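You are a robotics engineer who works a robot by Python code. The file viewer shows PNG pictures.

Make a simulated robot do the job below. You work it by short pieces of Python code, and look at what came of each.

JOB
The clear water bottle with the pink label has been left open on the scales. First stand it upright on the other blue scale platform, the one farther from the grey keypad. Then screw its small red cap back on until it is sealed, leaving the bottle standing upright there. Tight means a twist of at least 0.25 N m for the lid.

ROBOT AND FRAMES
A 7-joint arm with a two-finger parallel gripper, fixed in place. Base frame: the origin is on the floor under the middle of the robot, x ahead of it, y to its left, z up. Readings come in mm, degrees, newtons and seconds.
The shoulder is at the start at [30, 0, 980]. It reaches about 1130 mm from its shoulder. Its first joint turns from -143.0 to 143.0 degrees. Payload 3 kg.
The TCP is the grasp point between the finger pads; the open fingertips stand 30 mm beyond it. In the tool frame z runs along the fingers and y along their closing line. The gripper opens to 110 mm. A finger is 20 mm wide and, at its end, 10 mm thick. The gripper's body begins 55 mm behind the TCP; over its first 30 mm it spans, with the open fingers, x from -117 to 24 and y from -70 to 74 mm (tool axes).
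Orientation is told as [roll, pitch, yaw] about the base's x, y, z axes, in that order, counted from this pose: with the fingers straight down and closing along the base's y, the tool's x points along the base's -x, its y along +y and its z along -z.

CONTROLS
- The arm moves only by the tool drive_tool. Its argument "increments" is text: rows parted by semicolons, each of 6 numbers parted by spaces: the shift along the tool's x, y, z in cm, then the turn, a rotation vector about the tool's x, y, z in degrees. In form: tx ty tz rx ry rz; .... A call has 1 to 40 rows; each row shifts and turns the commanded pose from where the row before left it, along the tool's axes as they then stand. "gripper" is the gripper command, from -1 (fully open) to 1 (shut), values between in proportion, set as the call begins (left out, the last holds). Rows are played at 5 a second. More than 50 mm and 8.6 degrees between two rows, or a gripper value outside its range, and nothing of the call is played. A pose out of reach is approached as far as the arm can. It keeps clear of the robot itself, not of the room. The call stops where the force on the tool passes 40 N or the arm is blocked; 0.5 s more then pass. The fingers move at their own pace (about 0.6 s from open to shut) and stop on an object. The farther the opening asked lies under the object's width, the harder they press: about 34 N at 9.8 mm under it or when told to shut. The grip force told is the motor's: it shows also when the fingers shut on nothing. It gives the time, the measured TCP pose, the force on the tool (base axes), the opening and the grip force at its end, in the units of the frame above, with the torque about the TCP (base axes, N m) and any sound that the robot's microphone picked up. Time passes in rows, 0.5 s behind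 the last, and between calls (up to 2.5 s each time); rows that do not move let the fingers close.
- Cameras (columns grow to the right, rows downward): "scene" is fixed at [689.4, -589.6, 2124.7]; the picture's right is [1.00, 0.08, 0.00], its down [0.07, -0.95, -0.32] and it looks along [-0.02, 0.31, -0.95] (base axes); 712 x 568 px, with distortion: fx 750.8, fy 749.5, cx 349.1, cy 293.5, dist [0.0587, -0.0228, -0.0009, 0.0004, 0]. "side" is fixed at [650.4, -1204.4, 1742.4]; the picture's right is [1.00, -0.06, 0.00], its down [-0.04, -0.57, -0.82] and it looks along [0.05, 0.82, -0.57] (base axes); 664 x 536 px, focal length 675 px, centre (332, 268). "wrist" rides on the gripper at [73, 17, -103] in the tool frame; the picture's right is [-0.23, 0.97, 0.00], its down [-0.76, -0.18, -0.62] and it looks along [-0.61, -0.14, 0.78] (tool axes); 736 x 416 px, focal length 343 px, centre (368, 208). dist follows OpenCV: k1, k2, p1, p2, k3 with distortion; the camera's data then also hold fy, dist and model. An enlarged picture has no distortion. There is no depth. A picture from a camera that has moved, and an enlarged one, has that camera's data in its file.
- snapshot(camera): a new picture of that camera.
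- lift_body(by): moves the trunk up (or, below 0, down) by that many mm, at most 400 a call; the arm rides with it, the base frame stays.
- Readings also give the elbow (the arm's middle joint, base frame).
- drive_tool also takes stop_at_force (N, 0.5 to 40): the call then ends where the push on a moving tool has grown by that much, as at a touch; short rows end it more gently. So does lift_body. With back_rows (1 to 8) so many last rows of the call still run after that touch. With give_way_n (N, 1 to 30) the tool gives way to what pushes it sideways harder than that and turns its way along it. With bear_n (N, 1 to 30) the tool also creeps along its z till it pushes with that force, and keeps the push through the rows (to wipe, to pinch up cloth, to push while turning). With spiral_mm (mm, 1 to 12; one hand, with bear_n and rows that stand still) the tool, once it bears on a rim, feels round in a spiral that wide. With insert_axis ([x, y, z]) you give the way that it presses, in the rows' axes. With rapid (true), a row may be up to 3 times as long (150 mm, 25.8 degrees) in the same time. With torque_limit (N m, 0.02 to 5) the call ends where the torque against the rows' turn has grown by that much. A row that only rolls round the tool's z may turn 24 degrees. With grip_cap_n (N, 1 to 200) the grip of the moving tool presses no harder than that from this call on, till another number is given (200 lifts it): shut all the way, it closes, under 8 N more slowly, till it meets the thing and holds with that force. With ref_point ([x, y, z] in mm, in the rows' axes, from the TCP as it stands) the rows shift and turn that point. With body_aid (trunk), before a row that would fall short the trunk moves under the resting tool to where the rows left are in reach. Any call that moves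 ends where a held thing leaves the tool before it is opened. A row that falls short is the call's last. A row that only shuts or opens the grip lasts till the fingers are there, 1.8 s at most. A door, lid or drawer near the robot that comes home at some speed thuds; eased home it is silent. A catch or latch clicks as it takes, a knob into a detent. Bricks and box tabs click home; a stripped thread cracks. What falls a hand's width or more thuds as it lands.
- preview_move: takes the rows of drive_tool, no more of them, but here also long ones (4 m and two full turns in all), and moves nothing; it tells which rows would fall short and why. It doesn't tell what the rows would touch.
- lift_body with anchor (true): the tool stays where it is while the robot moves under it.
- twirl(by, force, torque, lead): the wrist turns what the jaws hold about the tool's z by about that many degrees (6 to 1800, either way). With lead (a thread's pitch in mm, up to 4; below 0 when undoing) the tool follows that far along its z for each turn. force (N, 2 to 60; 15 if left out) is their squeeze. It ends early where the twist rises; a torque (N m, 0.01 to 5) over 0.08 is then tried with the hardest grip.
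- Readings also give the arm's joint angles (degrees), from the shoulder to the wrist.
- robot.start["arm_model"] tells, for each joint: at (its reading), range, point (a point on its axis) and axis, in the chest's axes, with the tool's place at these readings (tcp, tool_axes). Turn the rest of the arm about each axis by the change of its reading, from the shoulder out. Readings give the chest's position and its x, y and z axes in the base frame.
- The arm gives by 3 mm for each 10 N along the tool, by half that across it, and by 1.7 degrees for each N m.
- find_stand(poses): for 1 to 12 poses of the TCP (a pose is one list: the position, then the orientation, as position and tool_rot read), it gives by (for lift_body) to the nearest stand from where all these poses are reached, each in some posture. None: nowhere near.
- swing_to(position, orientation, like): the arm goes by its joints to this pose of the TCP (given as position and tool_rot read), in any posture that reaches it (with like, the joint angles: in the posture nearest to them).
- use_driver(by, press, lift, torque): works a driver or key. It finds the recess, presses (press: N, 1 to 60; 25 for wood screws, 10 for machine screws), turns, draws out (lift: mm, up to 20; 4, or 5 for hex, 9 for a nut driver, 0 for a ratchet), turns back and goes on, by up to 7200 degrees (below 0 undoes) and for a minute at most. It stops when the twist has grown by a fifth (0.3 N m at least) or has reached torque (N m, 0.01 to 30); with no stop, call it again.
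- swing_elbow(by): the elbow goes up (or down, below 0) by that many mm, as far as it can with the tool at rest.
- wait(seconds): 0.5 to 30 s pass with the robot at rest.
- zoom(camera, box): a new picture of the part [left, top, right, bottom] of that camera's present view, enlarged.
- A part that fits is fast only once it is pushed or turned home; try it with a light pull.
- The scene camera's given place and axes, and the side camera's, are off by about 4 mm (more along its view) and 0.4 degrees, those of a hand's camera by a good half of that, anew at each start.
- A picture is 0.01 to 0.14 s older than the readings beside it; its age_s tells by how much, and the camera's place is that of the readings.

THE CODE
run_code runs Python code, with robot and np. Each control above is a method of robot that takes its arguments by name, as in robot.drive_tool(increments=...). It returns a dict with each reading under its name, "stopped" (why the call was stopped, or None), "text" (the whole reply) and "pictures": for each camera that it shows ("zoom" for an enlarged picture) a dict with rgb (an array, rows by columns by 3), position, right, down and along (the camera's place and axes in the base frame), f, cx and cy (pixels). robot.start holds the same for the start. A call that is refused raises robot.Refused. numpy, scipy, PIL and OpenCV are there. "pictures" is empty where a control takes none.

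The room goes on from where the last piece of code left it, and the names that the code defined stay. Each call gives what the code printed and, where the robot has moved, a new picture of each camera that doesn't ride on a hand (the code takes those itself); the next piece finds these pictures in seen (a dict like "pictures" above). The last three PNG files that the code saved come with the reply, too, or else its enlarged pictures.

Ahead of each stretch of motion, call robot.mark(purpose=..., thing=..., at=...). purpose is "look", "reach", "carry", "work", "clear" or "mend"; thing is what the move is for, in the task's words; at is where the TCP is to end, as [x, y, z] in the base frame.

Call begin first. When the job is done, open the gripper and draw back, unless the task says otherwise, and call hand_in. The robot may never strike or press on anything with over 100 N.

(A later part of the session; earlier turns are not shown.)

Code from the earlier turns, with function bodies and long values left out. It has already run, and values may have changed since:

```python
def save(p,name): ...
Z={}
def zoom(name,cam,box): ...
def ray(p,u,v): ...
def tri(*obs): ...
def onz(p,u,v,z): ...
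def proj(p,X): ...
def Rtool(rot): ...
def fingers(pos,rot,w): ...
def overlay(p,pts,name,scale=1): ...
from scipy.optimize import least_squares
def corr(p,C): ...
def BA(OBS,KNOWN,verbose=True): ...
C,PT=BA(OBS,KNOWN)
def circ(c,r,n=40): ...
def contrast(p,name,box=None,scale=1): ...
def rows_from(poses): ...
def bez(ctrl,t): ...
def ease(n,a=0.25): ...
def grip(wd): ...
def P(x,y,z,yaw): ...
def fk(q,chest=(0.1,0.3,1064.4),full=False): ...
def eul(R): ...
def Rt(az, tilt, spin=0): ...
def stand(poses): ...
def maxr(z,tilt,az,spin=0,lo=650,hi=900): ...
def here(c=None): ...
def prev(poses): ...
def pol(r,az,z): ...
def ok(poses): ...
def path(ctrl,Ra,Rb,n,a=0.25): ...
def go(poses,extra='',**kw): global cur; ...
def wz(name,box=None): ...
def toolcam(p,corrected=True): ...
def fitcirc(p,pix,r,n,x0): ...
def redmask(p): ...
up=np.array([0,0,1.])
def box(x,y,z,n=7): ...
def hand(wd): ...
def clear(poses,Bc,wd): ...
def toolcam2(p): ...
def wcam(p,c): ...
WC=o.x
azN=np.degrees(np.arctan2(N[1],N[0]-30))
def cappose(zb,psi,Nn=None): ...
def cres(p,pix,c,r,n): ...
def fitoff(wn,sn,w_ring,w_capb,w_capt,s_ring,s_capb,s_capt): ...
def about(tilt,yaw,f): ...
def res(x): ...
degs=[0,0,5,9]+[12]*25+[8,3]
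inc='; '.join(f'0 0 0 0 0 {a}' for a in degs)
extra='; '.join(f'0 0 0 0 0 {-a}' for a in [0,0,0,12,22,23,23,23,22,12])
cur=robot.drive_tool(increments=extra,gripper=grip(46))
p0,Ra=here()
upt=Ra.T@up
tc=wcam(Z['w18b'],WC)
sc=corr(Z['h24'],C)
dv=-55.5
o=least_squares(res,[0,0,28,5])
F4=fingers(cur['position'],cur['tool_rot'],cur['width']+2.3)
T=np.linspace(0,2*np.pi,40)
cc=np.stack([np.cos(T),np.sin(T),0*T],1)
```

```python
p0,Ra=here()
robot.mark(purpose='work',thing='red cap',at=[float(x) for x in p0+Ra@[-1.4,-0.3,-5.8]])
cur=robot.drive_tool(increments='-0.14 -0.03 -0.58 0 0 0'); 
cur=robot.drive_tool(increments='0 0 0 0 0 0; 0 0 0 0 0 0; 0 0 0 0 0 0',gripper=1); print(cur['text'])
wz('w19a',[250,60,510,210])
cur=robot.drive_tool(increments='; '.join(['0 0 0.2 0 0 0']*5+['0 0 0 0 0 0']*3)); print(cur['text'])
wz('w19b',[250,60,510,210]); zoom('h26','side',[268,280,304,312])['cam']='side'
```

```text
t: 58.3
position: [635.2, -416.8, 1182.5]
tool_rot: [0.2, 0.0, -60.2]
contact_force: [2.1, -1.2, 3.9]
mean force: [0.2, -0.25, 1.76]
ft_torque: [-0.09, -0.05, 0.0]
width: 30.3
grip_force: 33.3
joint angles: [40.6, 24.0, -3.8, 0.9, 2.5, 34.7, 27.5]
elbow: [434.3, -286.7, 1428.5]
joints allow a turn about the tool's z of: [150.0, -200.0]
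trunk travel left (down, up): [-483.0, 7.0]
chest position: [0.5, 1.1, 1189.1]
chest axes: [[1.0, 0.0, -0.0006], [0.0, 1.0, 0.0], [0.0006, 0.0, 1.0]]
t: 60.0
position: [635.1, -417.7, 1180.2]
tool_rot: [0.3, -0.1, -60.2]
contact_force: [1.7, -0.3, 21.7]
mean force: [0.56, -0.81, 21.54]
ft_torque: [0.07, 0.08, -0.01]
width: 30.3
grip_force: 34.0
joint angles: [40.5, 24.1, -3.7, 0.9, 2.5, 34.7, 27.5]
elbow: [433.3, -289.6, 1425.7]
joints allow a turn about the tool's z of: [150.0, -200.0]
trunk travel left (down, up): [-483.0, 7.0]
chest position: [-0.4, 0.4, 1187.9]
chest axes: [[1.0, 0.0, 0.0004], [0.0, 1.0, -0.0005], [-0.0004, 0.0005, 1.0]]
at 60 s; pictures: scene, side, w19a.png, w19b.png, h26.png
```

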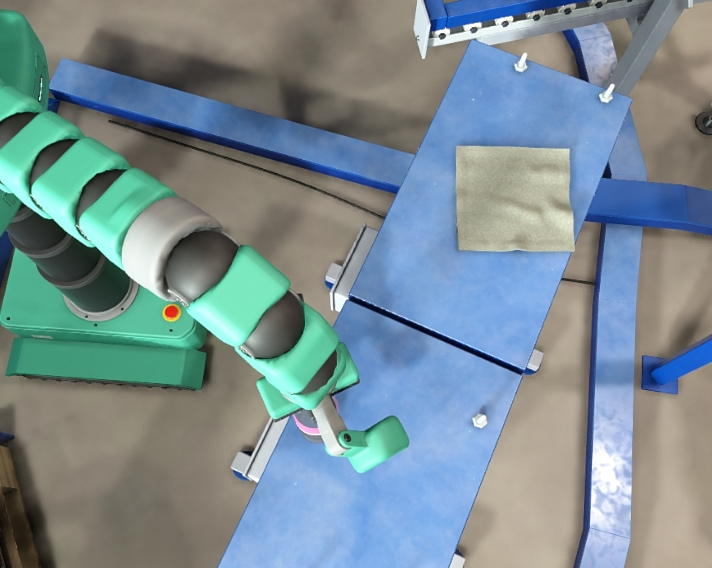

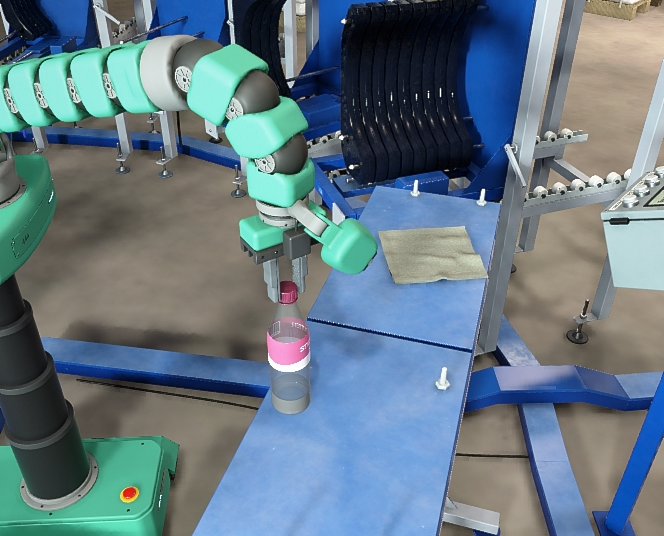

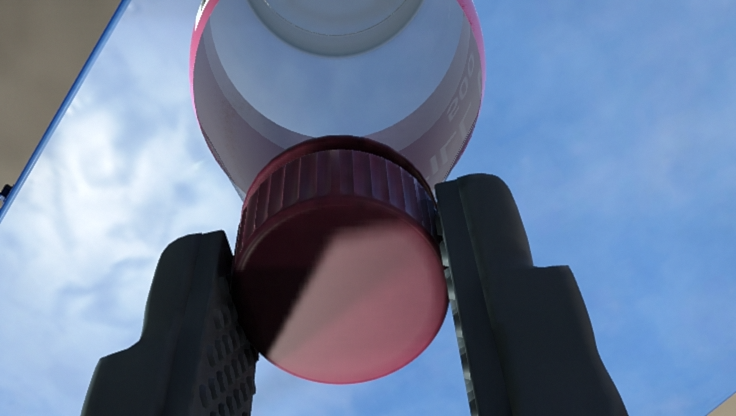

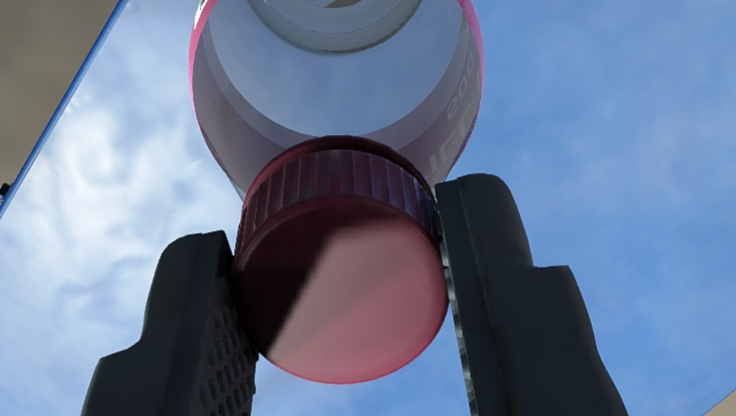

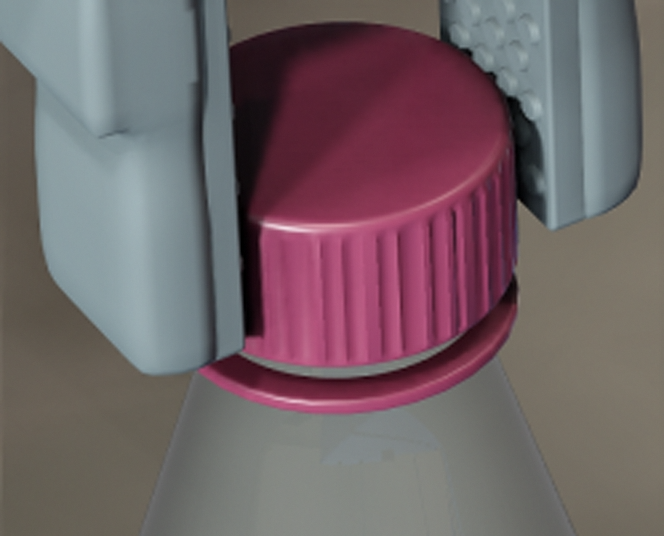

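```python
cur=robot.drive_tool(increments='; '.join(['0 0 0.175 0 0 0']*4+['0 0 0 0 0 0']*3)); print(cur['text'])
zoom('h27','side',[250,300,330,380])['cam']='side'
fz=cur['mean force'][2]
if cur['stopped'] is None and 31<fz<37.5:
    cur=robot.drive_tool(increments='; '.join(f'0 0 0 0 0 {a}' for a in [2]+[4]*11+[2]),torque_limit=0.45); print(cur['text'])
    wz('w20a',[250,60,510,210]); zoom('h28','side',[250,300,330,380])['cam']='side'
```

```text
t: 61.5
position: [635.0, -417.1, 1180.2]
tool_rot: [0.3, -0.3, -60.3]
contact_force: [1.0, -0.5, 35.7]
mean force: [1.15, -0.37, 36.22]
ft_torque: [0.11, 0.16, 0.01]
width: 30.3
grip_force: 33.7
joint angles: [40.4, 24.0, -3.7, 1.1, 2.5, 34.4, 27.4]
elbow: [430.0, -286.6, 1426.6]
joints allow a turn about the tool's z of: [150.0, -200.0]
trunk travel left (down, up): [-483.0, 7.0]
chest position: [-1.8, -0.0, 1188.4]
chest axes: [[1.0, 0.0, 0.0011], [0.0, 1.0, -0.0009], [-0.0011, 0.0009, 1.0]]
t: 65.3
position: [634.2, -418.4, 1178.8]
tool_rot: [0.7, -0.3, -107.7]
contact_force: [-1.2, -0.6, 34.4]
ft_torque: [-0.02, 0.26, 0.24]
width: 30.3
grip_force: 33.9
joint angles: [30.9, 23.8, 2.5, 1.5, -1.7, 34.0, 71.8]
elbow: [438.2, -277.1, 1432.7]
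joints allow a turn about the tool's z of: [100.0, -250.0]
trunk travel left (down, up): [-483.0, 7.0]
chest position: [-1.7, -0.2, 1188.4]
chest axes: [[1.0, 0.0, 0.0011], [0.0, 1.0, -0.0007], [-0.0011, 0.0007, 1.0]]
at 65 s; pictures: scene, side, h27.png, w20a.png, h28.png
```

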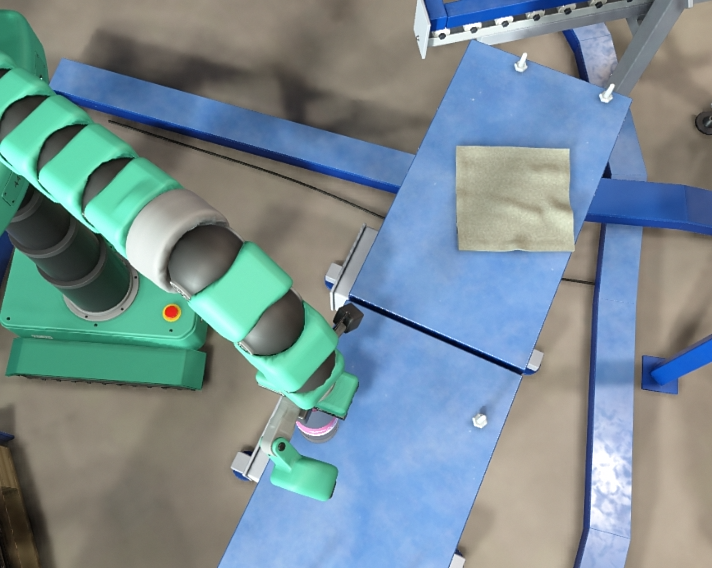

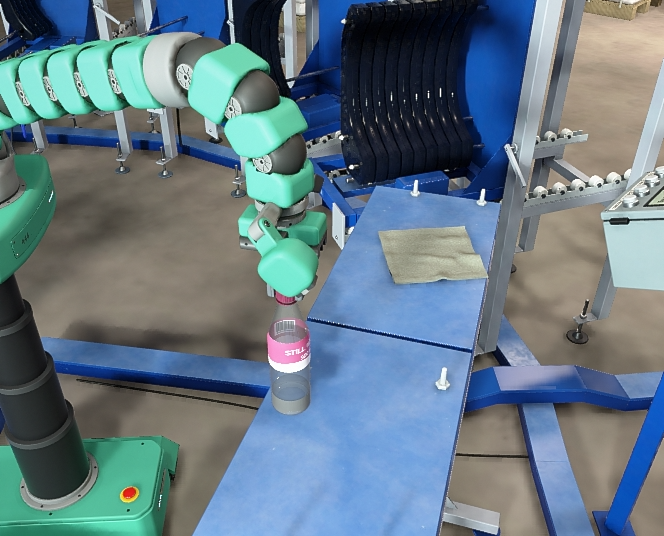

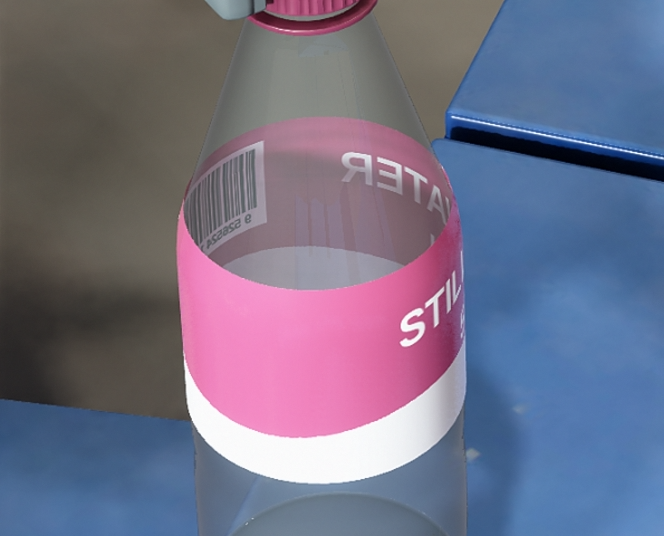

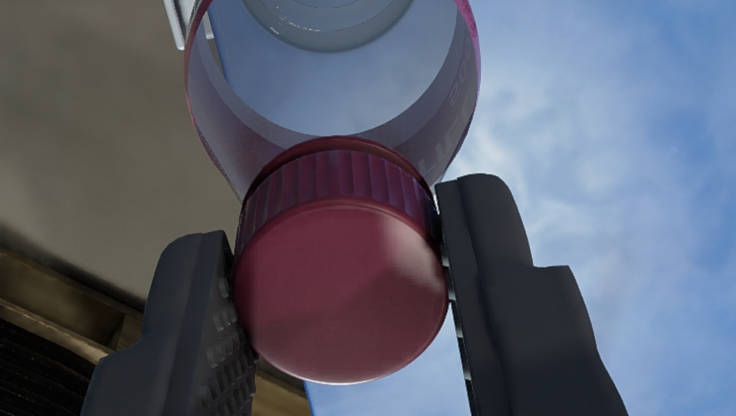

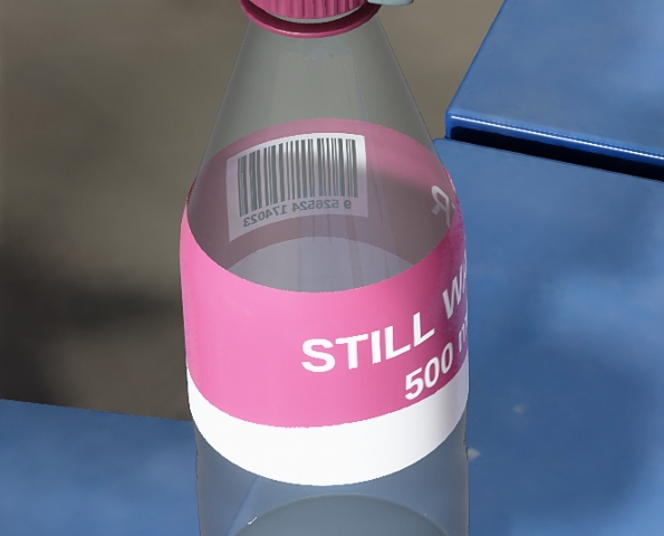

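```python
for i in range(5):
    r=robot.wait(seconds=0.5); print(r['t'],r['mean force'] if 'mean force' in r else r['contact_force'],r['ft_torque'])
cur=r; print(r['text'])
```

```text
65.8 [-0.84, -0.08, 34.59] [0.0, 0.22, 0.16]
66.3 [-0.81, 0.12, 34.78] [0.05, 0.23, 0.12]
66.8 [-0.5, -0.13, 34.5] [0.02, 0.22, 0.1]
67.3 [-0.46, 0.0, 34.67] [0.01, 0.23, 0.03]
67.9 [-0.66, 0.06, 34.39] [0.04, 0.21, 0.04]
t: 67.9
position: [634.2, -418.4, 1178.8]
tool_rot: [0.7, -0.3, -108.2]
contact_force: [-0.4, -0.2, 34.6]
mean force: [-0.66, 0.06, 34.39]
ft_torque: [0.04, 0.21, 0.04]
width: 30.3
grip_force: 34.1
joint angles: [30.8, 23.8, 2.5, 1.5, -1.7, 33.9, 72.2]
elbow: [438.2, -277.1, 1432.7]
trunk travel left (down, up): [-483.0, 7.0]
chest position: [-1.8, -0.1, 1188.4]
chest axes: [[1.0, 0.0, 0.0011], [0.0, 1.0, -0.0008], [-0.0011, 0.0008, 1.0]]
at 68 s; pictures: scene, side
```

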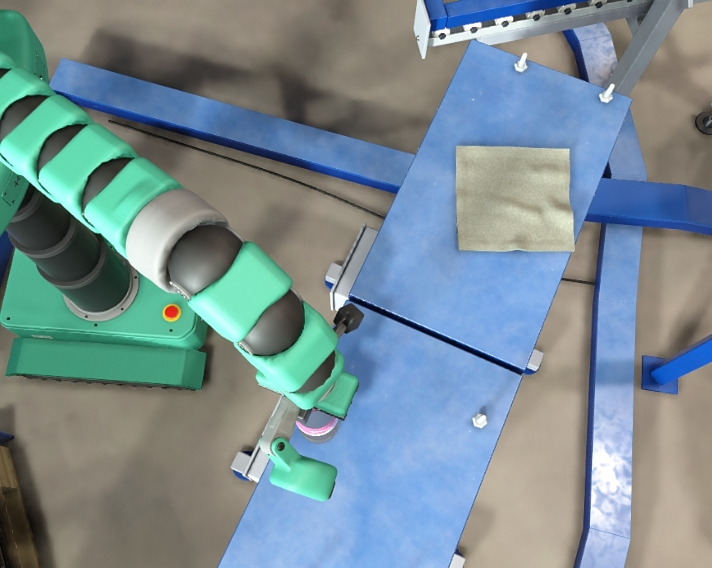

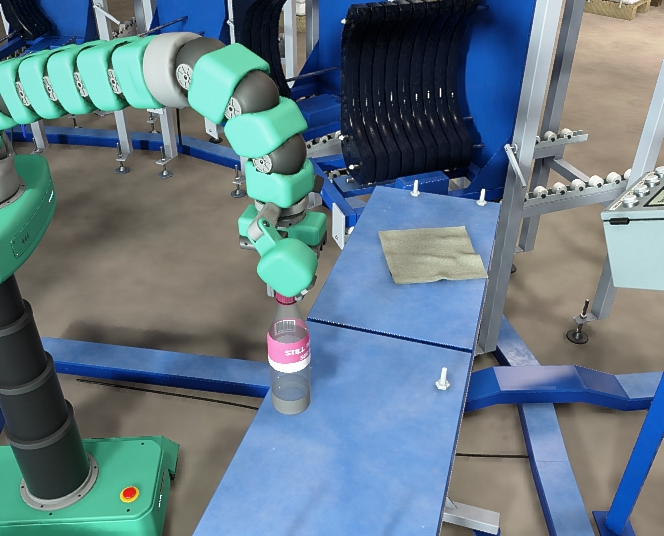

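```python
robot.mark(purpose='work',thing='red cap',at=[float(x) for x in cur['position']])
wz('w21a',[310,50,440,135])
cur=robot.drive_tool(increments='0 0 0.07 0 0 0; 0 0 0.07 0 0 0; 0 0 0 0 0 0; 0 0 0 0 0 0; 0 0 0 0 0 0'); print(cur['text'])
if cur['stopped'] is None and cur['mean force'][2]<38.3:
    cur=robot.drive_tool(increments='; '.join(f'0 0 0 0 0 {a}' for a in [2]+[4]*5),torque_limit=0.30); print(cur['text'])
    wz('w21b',[310,50,440,135]); zoom('h29','side',[250,300,330,380])['cam']='side'
```

```text
t: 68.9
position: [634.0, -418.0, 1178.7]
tool_rot: [0.8, -0.3, -108.2]
contact_force: [-0.5, -0.7, 36.7]
mean force: [-0.42, -0.31, 36.24]
ft_torque: [0.01, 0.22, 0.0]
width: 30.3
grip_force: 34.4
joint angles: [30.7, 23.7, 2.5, 1.7, -1.8, 33.8, 72.3]
elbow: [439.7, -277.2, 1432.4]
joints allow a turn about the tool's z of: [100.0, -250.0]
trunk travel left (down, up): [-483.0, 7.0]
chest position: [-1.9, -0.1, 1188.4]
chest axes: [[1.0, 0.0, 0.0012], [0.0, 1.0, -0.0008], [-0.0012, 0.0008, 1.0]]
t: 71.3
position: [634.1, -417.9, 1178.7]
tool_rot: [0.7, 0.0, -129.7]
contact_force: [0.1, -0.5, 35.3]
ft_torque: [-0.03, 0.12, 0.27]
width: 30.4
grip_force: 33.9
joint angles: [26.3, 24.0, 5.4, 1.0, -3.4, 34.4, 92.3]
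elbow: [441.8, -270.9, 1428.0]
joints allow a turn about the tool's z of: [80.0, -270.0]
trunk travel left (down, up): [-483.0, 7.0]
chest position: [-1.8, -0.2, 1188.4]
chest axes: [[1.0, 0.0, 0.0011], [0.0, 1.0, -0.0007], [-0.0011, 0.0007, 1.0]]
at 71 s; pictures: scene, side, w21a.png, w21b.png, h29.png
```

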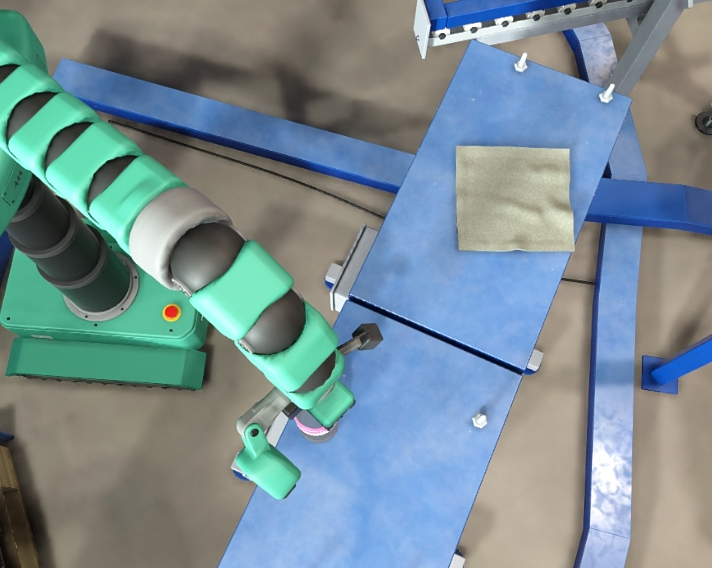

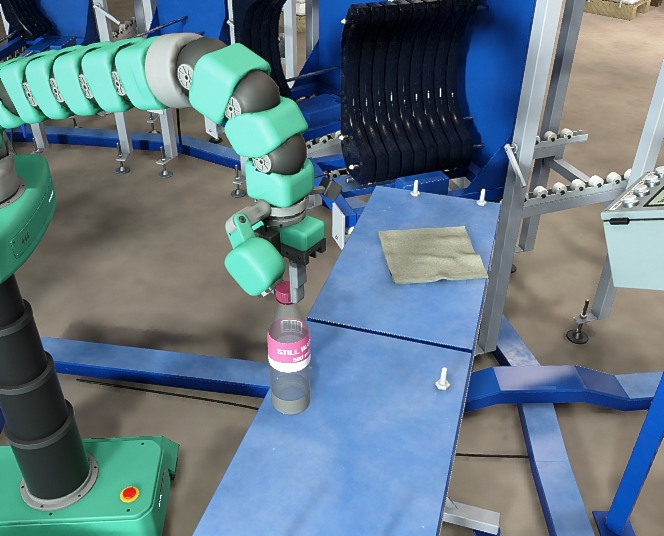

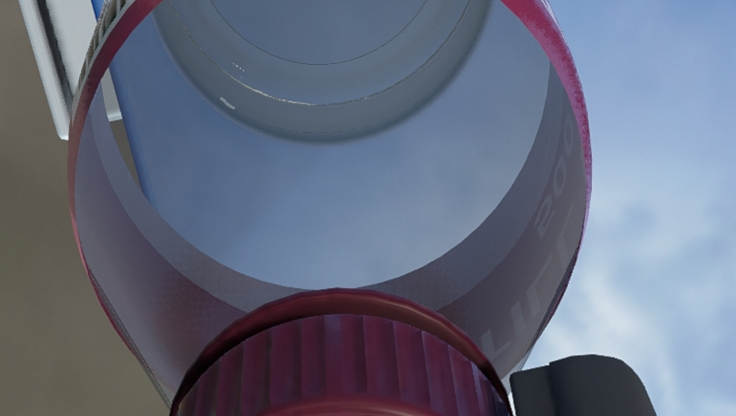

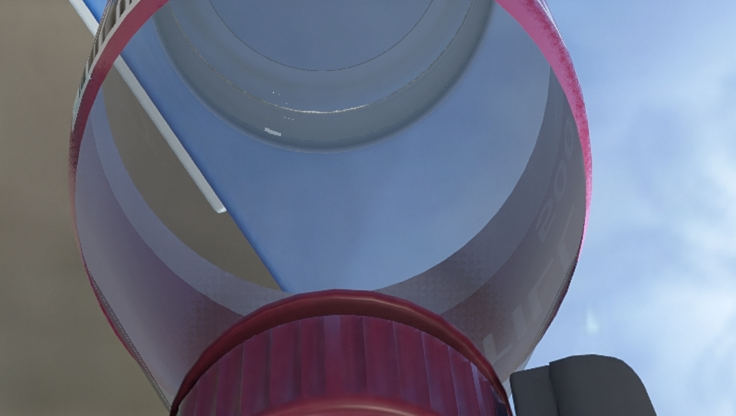

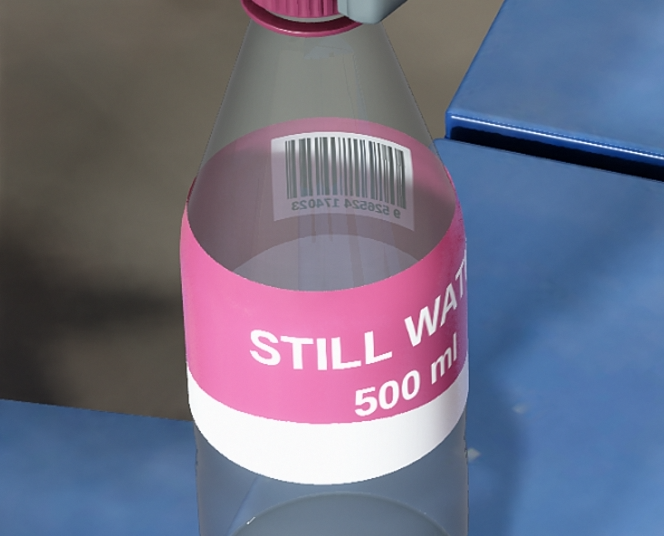

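```python
robot.mark(purpose='work',thing='red cap',at=[float(x) for x in cur['position']])
cur=robot.drive_tool(increments='0 0 0.075 0 0 0; 0 0 0.075 0 0 0'+'; 0 0 0 0 0 0'*4); print(cur['text'])
```

```text
t: 72.4
position: [635.4, -418.8, 1180.1]
tool_rot: [0.9, 0.0, -129.9]
contact_force: [1.3, 0.1, 8.0]
mean force: [-0.69, 0.17, 40.92]
ft_torque: [0.01, 0.04, -0.01]
width: 30.3
grip_force: 34.0
joint angles: [26.1, 23.9, 5.5, 1.1, -3.6, 34.2, 92.4]
elbow: [441.6, -271.7, 1428.1]
joints allow a turn about the tool's z of: [80.0, -270.0]
trunk travel left (down, up): [-482.0, 8.0]
chest position: [0.6, -0.2, 1187.4]
chest axes: [[1.0, 0.0, 0.0], [0.0, 1.0, -0.0004], [0.0, 0.0004, 1.0]]
stops so far: 1, the hardest at 41 N
stopped in row 4: the force on the tool passed its limit at 41 N (the readings are from after the stop); the commanded pose is now the measured one
at 72 s; hardest force stop 41 N; pictures: scene, side
```

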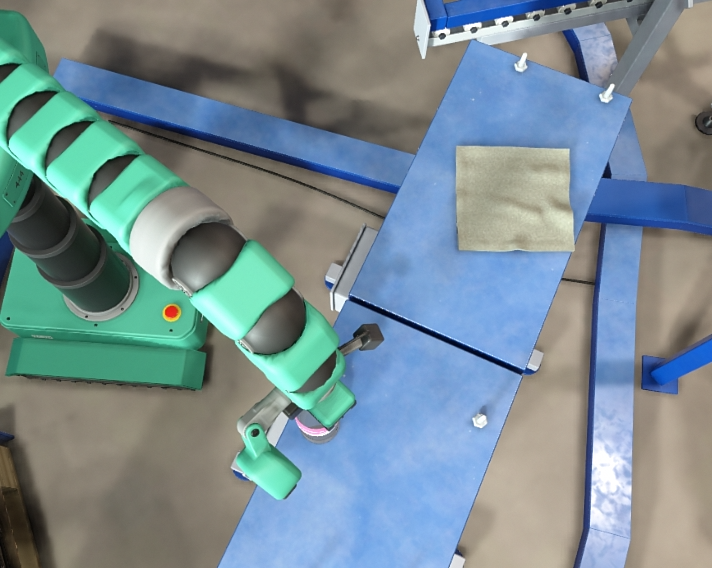

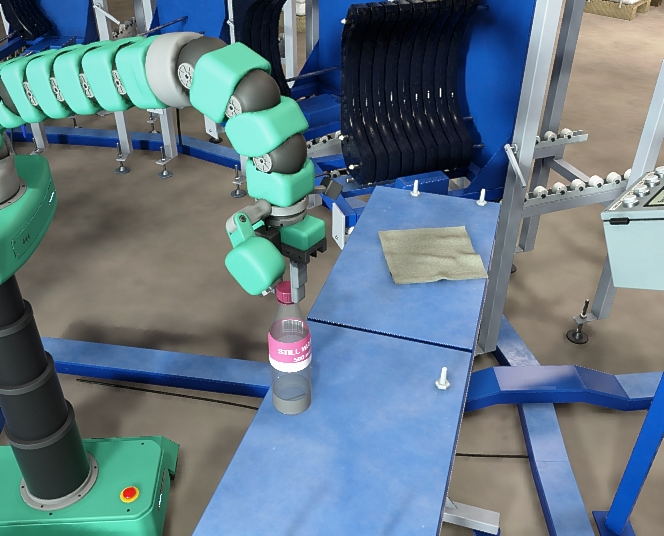

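```python
robot.mark(purpose='work',thing='red cap',at=[float(x) for x in cur['position']])
cur=robot.drive_tool(increments='; '.join(['0 0 0 0 0 0']*8),bear_n=30); print(cur['text'])
wz('w22a',[310,50,440,135])
```

```text
t: 74.2
position: [635.8, -417.9, 1179.3]
tool_rot: [1.0, 0.0, -129.9]
contact_force: [-0.5, -1.2, 31.0]
mean force: [-0.25, -0.62, 26.38]
ft_torque: [0.08, 0.25, -0.01]
width: 30.3
grip_force: 34.1
joint angles: [26.0, 23.9, 5.6, 1.1, -3.6, 34.1, 92.4]
elbow: [442.3, -271.7, 1429.4]
joints allow a turn about the tool's z of: [80.0, -270.0]
trunk travel left (down, up): [-482.0, 8.0]
chest position: [-1.5, 0.9, 1188.7]
chest axes: [[1.0, 0.0, 0.0009], [0.0, 1.0, -0.0007], [-0.0009, 0.0007, 1.0]]
stops so far: 1, the hardest at 41 N
at 74 s; pictures: scene, side, w22a.png
```

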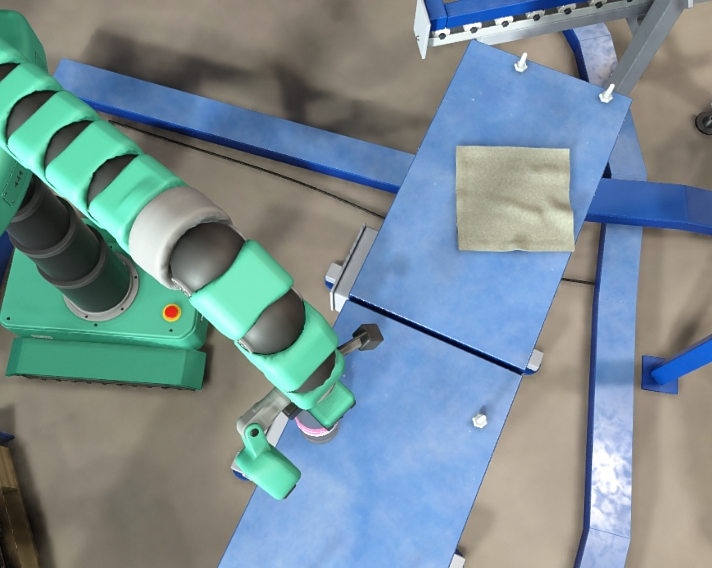

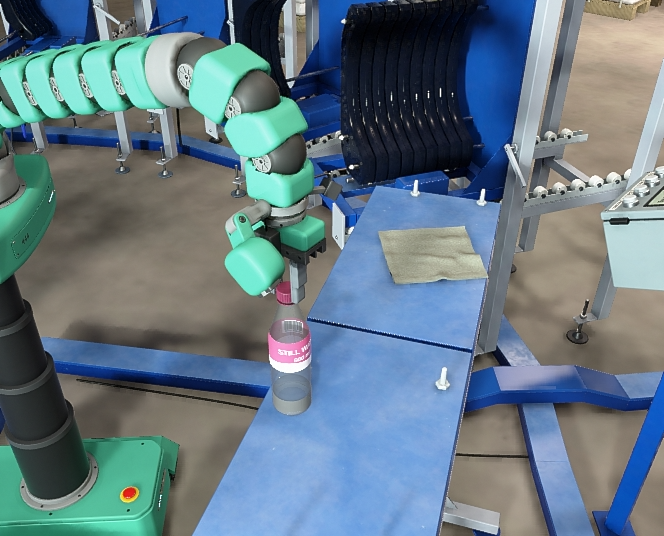

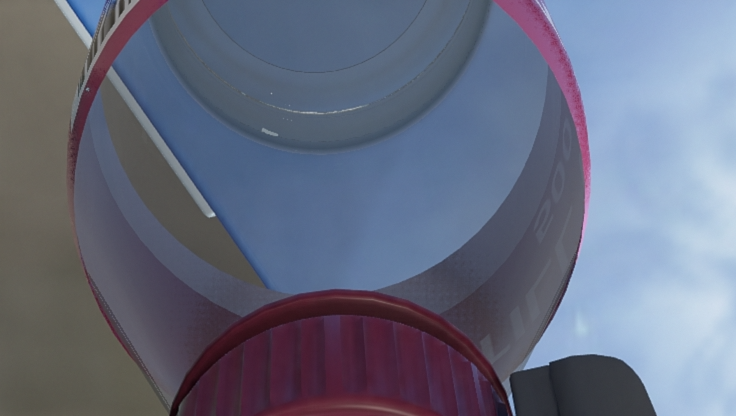

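```python
rows=['0 0 0.04 0.2 0 0.5','0 0 0.04 0.2 0 1','0 0 0.04 0.2 0 1']+['0 0 0.03 0 0 2']*14
cur=robot.drive_tool(increments='; '.join(rows),stop_at_force=7,torque_limit=0.32); print(cur['text'])
wz('w22b',[310,50,440,135]); zoom('h30','side',[268,280,304,312])['cam']='side'
```

```text
t: 77.9
position: [637.9, -420.4, 1180.5]
tool_rot: [0.7, 0.2, -142.6]
contact_force: [-0.1, -0.9, 8.0]
ft_torque: [-0.02, 0.04, 0.03]
width: 30.3
grip_force: 34.0
joint angles: [23.1, 24.7, 7.4, -0.4, -4.2, 35.3, 103.9]
elbow: [449.5, -269.6, 1421.2]
joints allow a turn about the tool's z of: [70.0, -280.0]
trunk travel left (down, up): [-482.0, 8.0]
chest position: [0.4, -0.1, 1188.2]
chest axes: [[1.0, 0.0, -0.0004], [0.0, 1.0, 0.0], [0.0004, 0.0, 1.0]]
stops so far: 1, the hardest at 41 N
stopped in row 10: the force on the tool changed by as much as was asked; the commanded pose now lies on the row's line, as far along as the tool got
at 78 s; pictures: scene, side, w22b.png, h30.png
```

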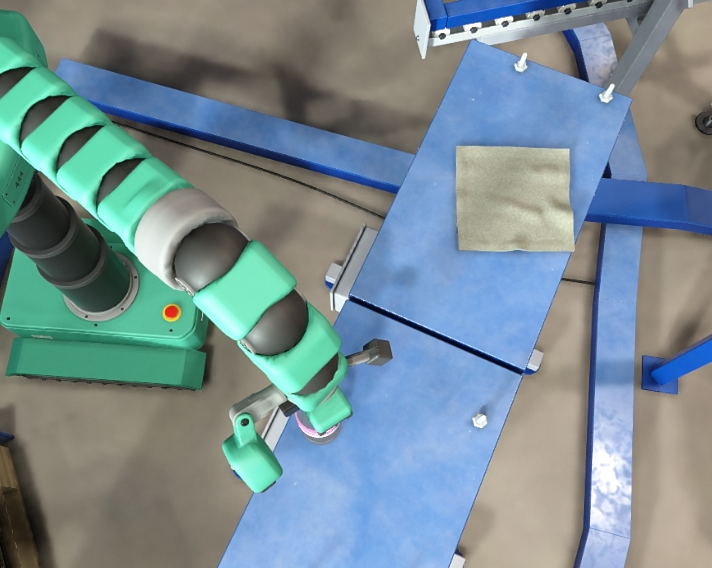

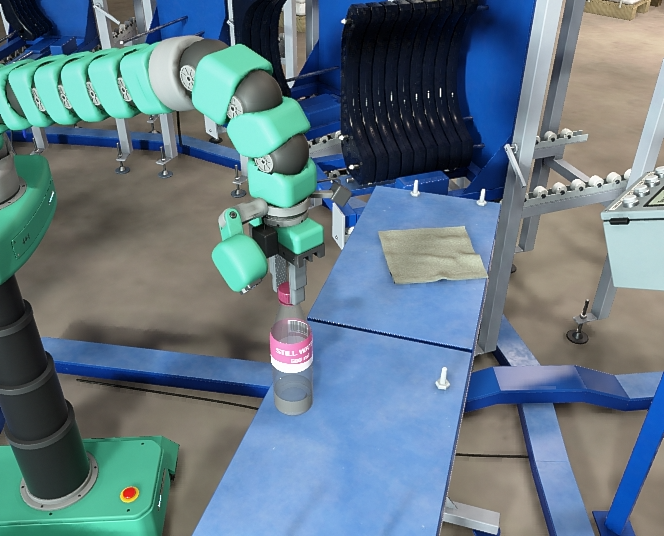

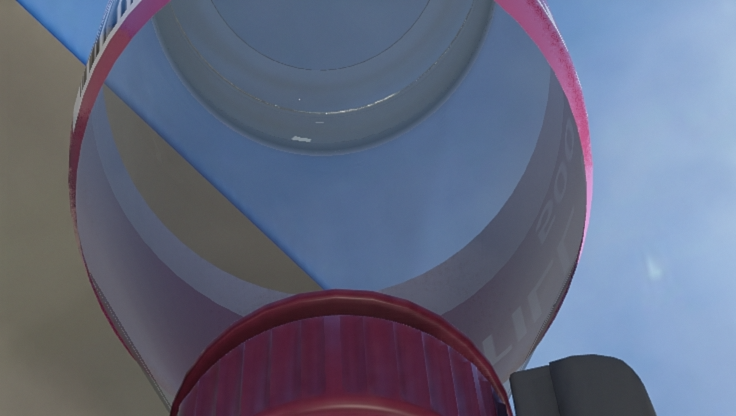

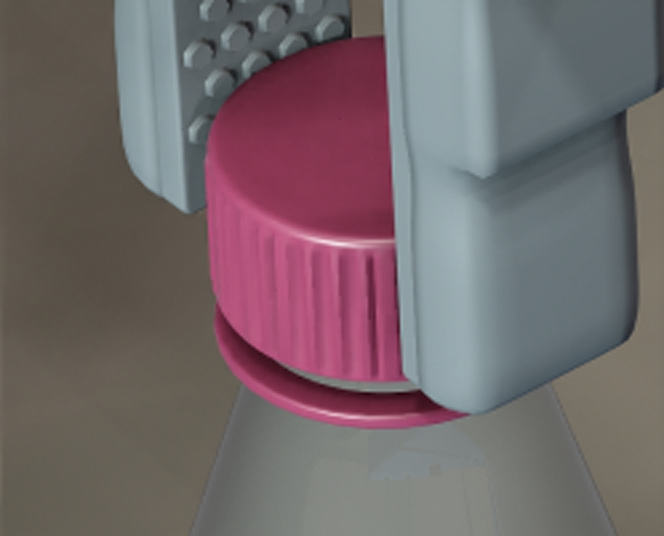

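```python
p0,Ra=here(); inw=-np.array([np.cos(np.radians(azN)),np.sin(np.radians(azN)),0])
pe=p0+110*up+110*inw
ps=[(p0-3.5*up,Ra),(p0,Ra),(p0,Ra),(p0,Ra)]+path([p0,p0+50*up+8*inw,p0+85*up+45*inw,pe],Ra,Rt(-142.6,0),8,0.4)[1:]
print(clear(ps,[637,-420],100))
robot.mark(purpose='clear',thing='red cap',at=[float(x) for x in pe])
go(ps,gripper=-1)
zoom('f1','side',[230,270,360,420])['cam']='side'; zoom('f2','side',[270,278,310,314])['cam']='side'; zoom('f3','scene',[270,370,370,450])['cam']='scene'
```

```text
len 164, max step 28.6 mm, 0.1 deg
[ 32.  32.  32.  32.  33.  33.  43.  62.  78.  92. 102. 106.]
t: 80.5
position: [547.0, -356.7, 1291.3]
tool_rot: [0.1, 0.0, -142.5]
contact_force: [0.2, -0.2, 0.1]
ft_torque: [0.02, 0.03, 0.0]
width: 110.0
grip_force: 0.0
joint angles: [27.2, 14.3, 5.0, 10.6, -7.3, 31.4, 108.1]
elbow: [353.3, -224.5, 1571.4]
joints allow a turn about the tool's z of: [60.0, -280.0]
trunk travel left (down, up): [-482.0, 8.0]
chest position: [0.2, 0.1, 1187.1]
chest axes: [[1.0, 0.0, -0.0005], [0.0, 1.0, 0.0], [0.0005, 0.0, 1.0]]
stops so far: 1, the hardest at 41 N
at 81 s; pictures: scene, side, f1.png, f2.png, f3.png
```

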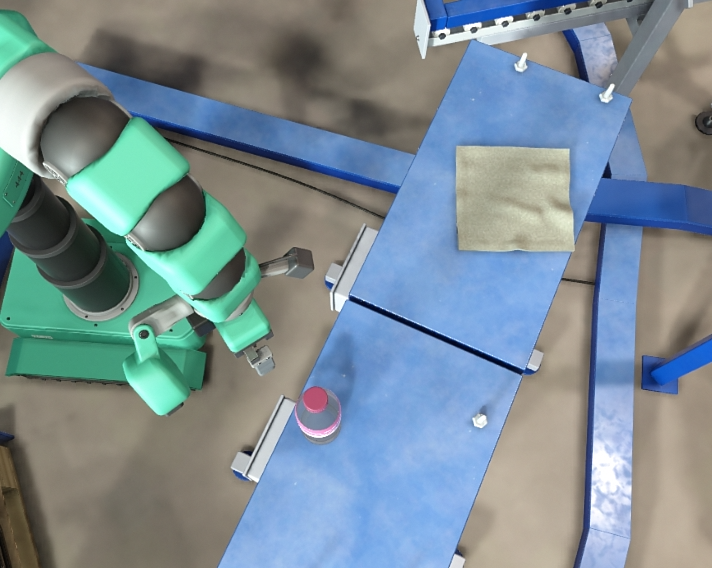

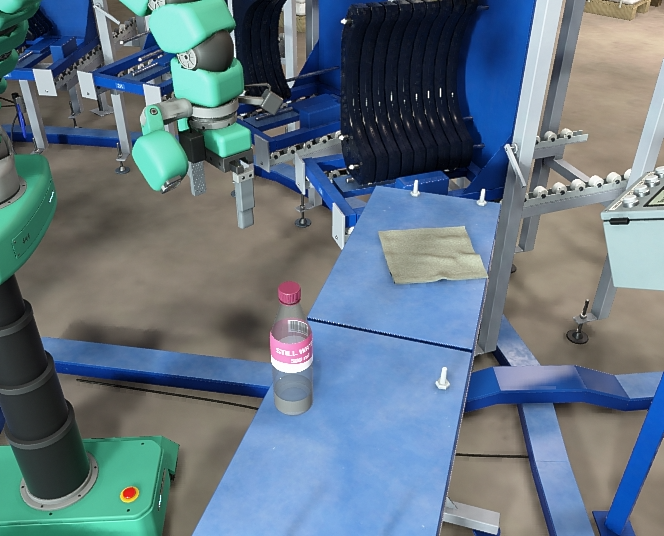

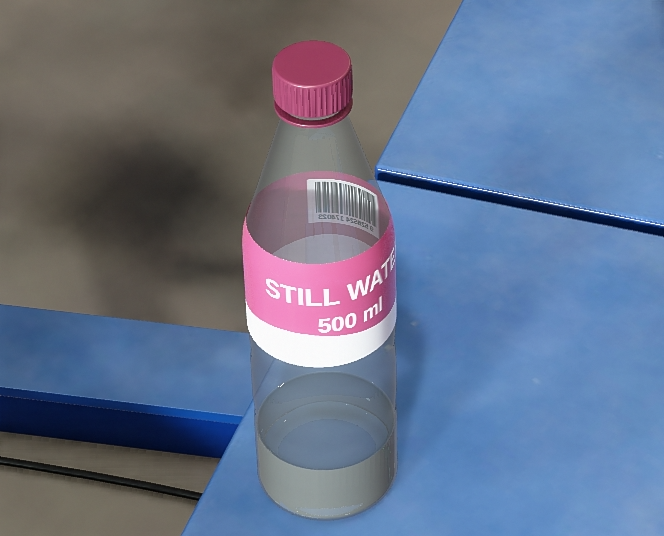

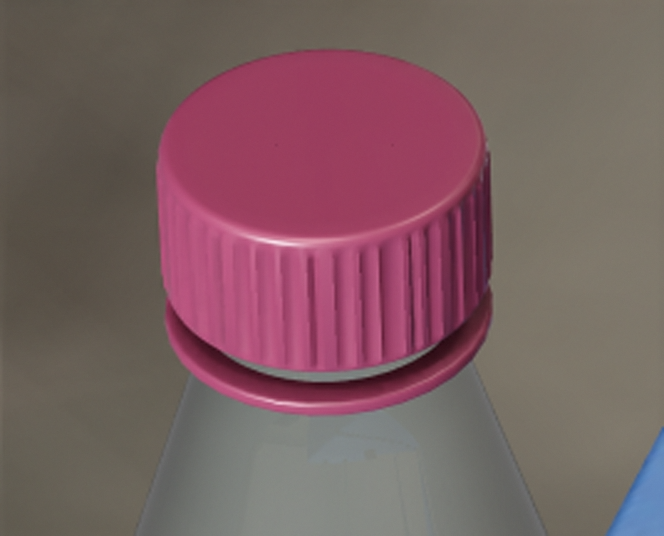

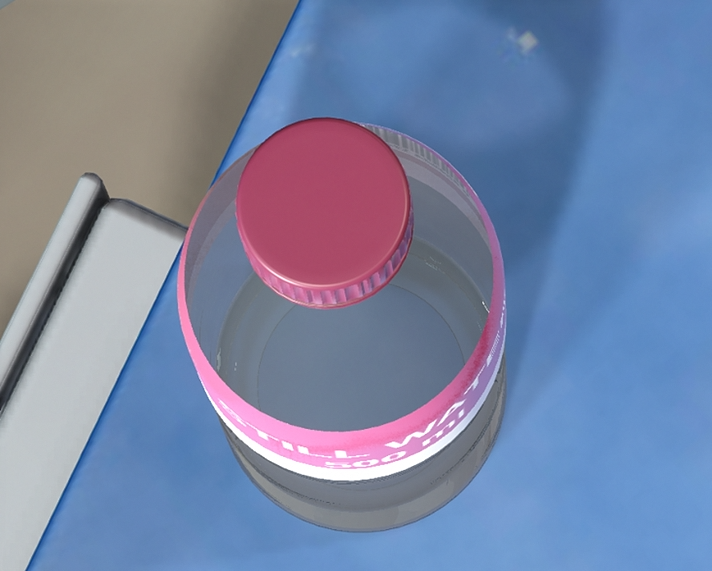

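Request:
hand_in()

```text
Handed in.
```

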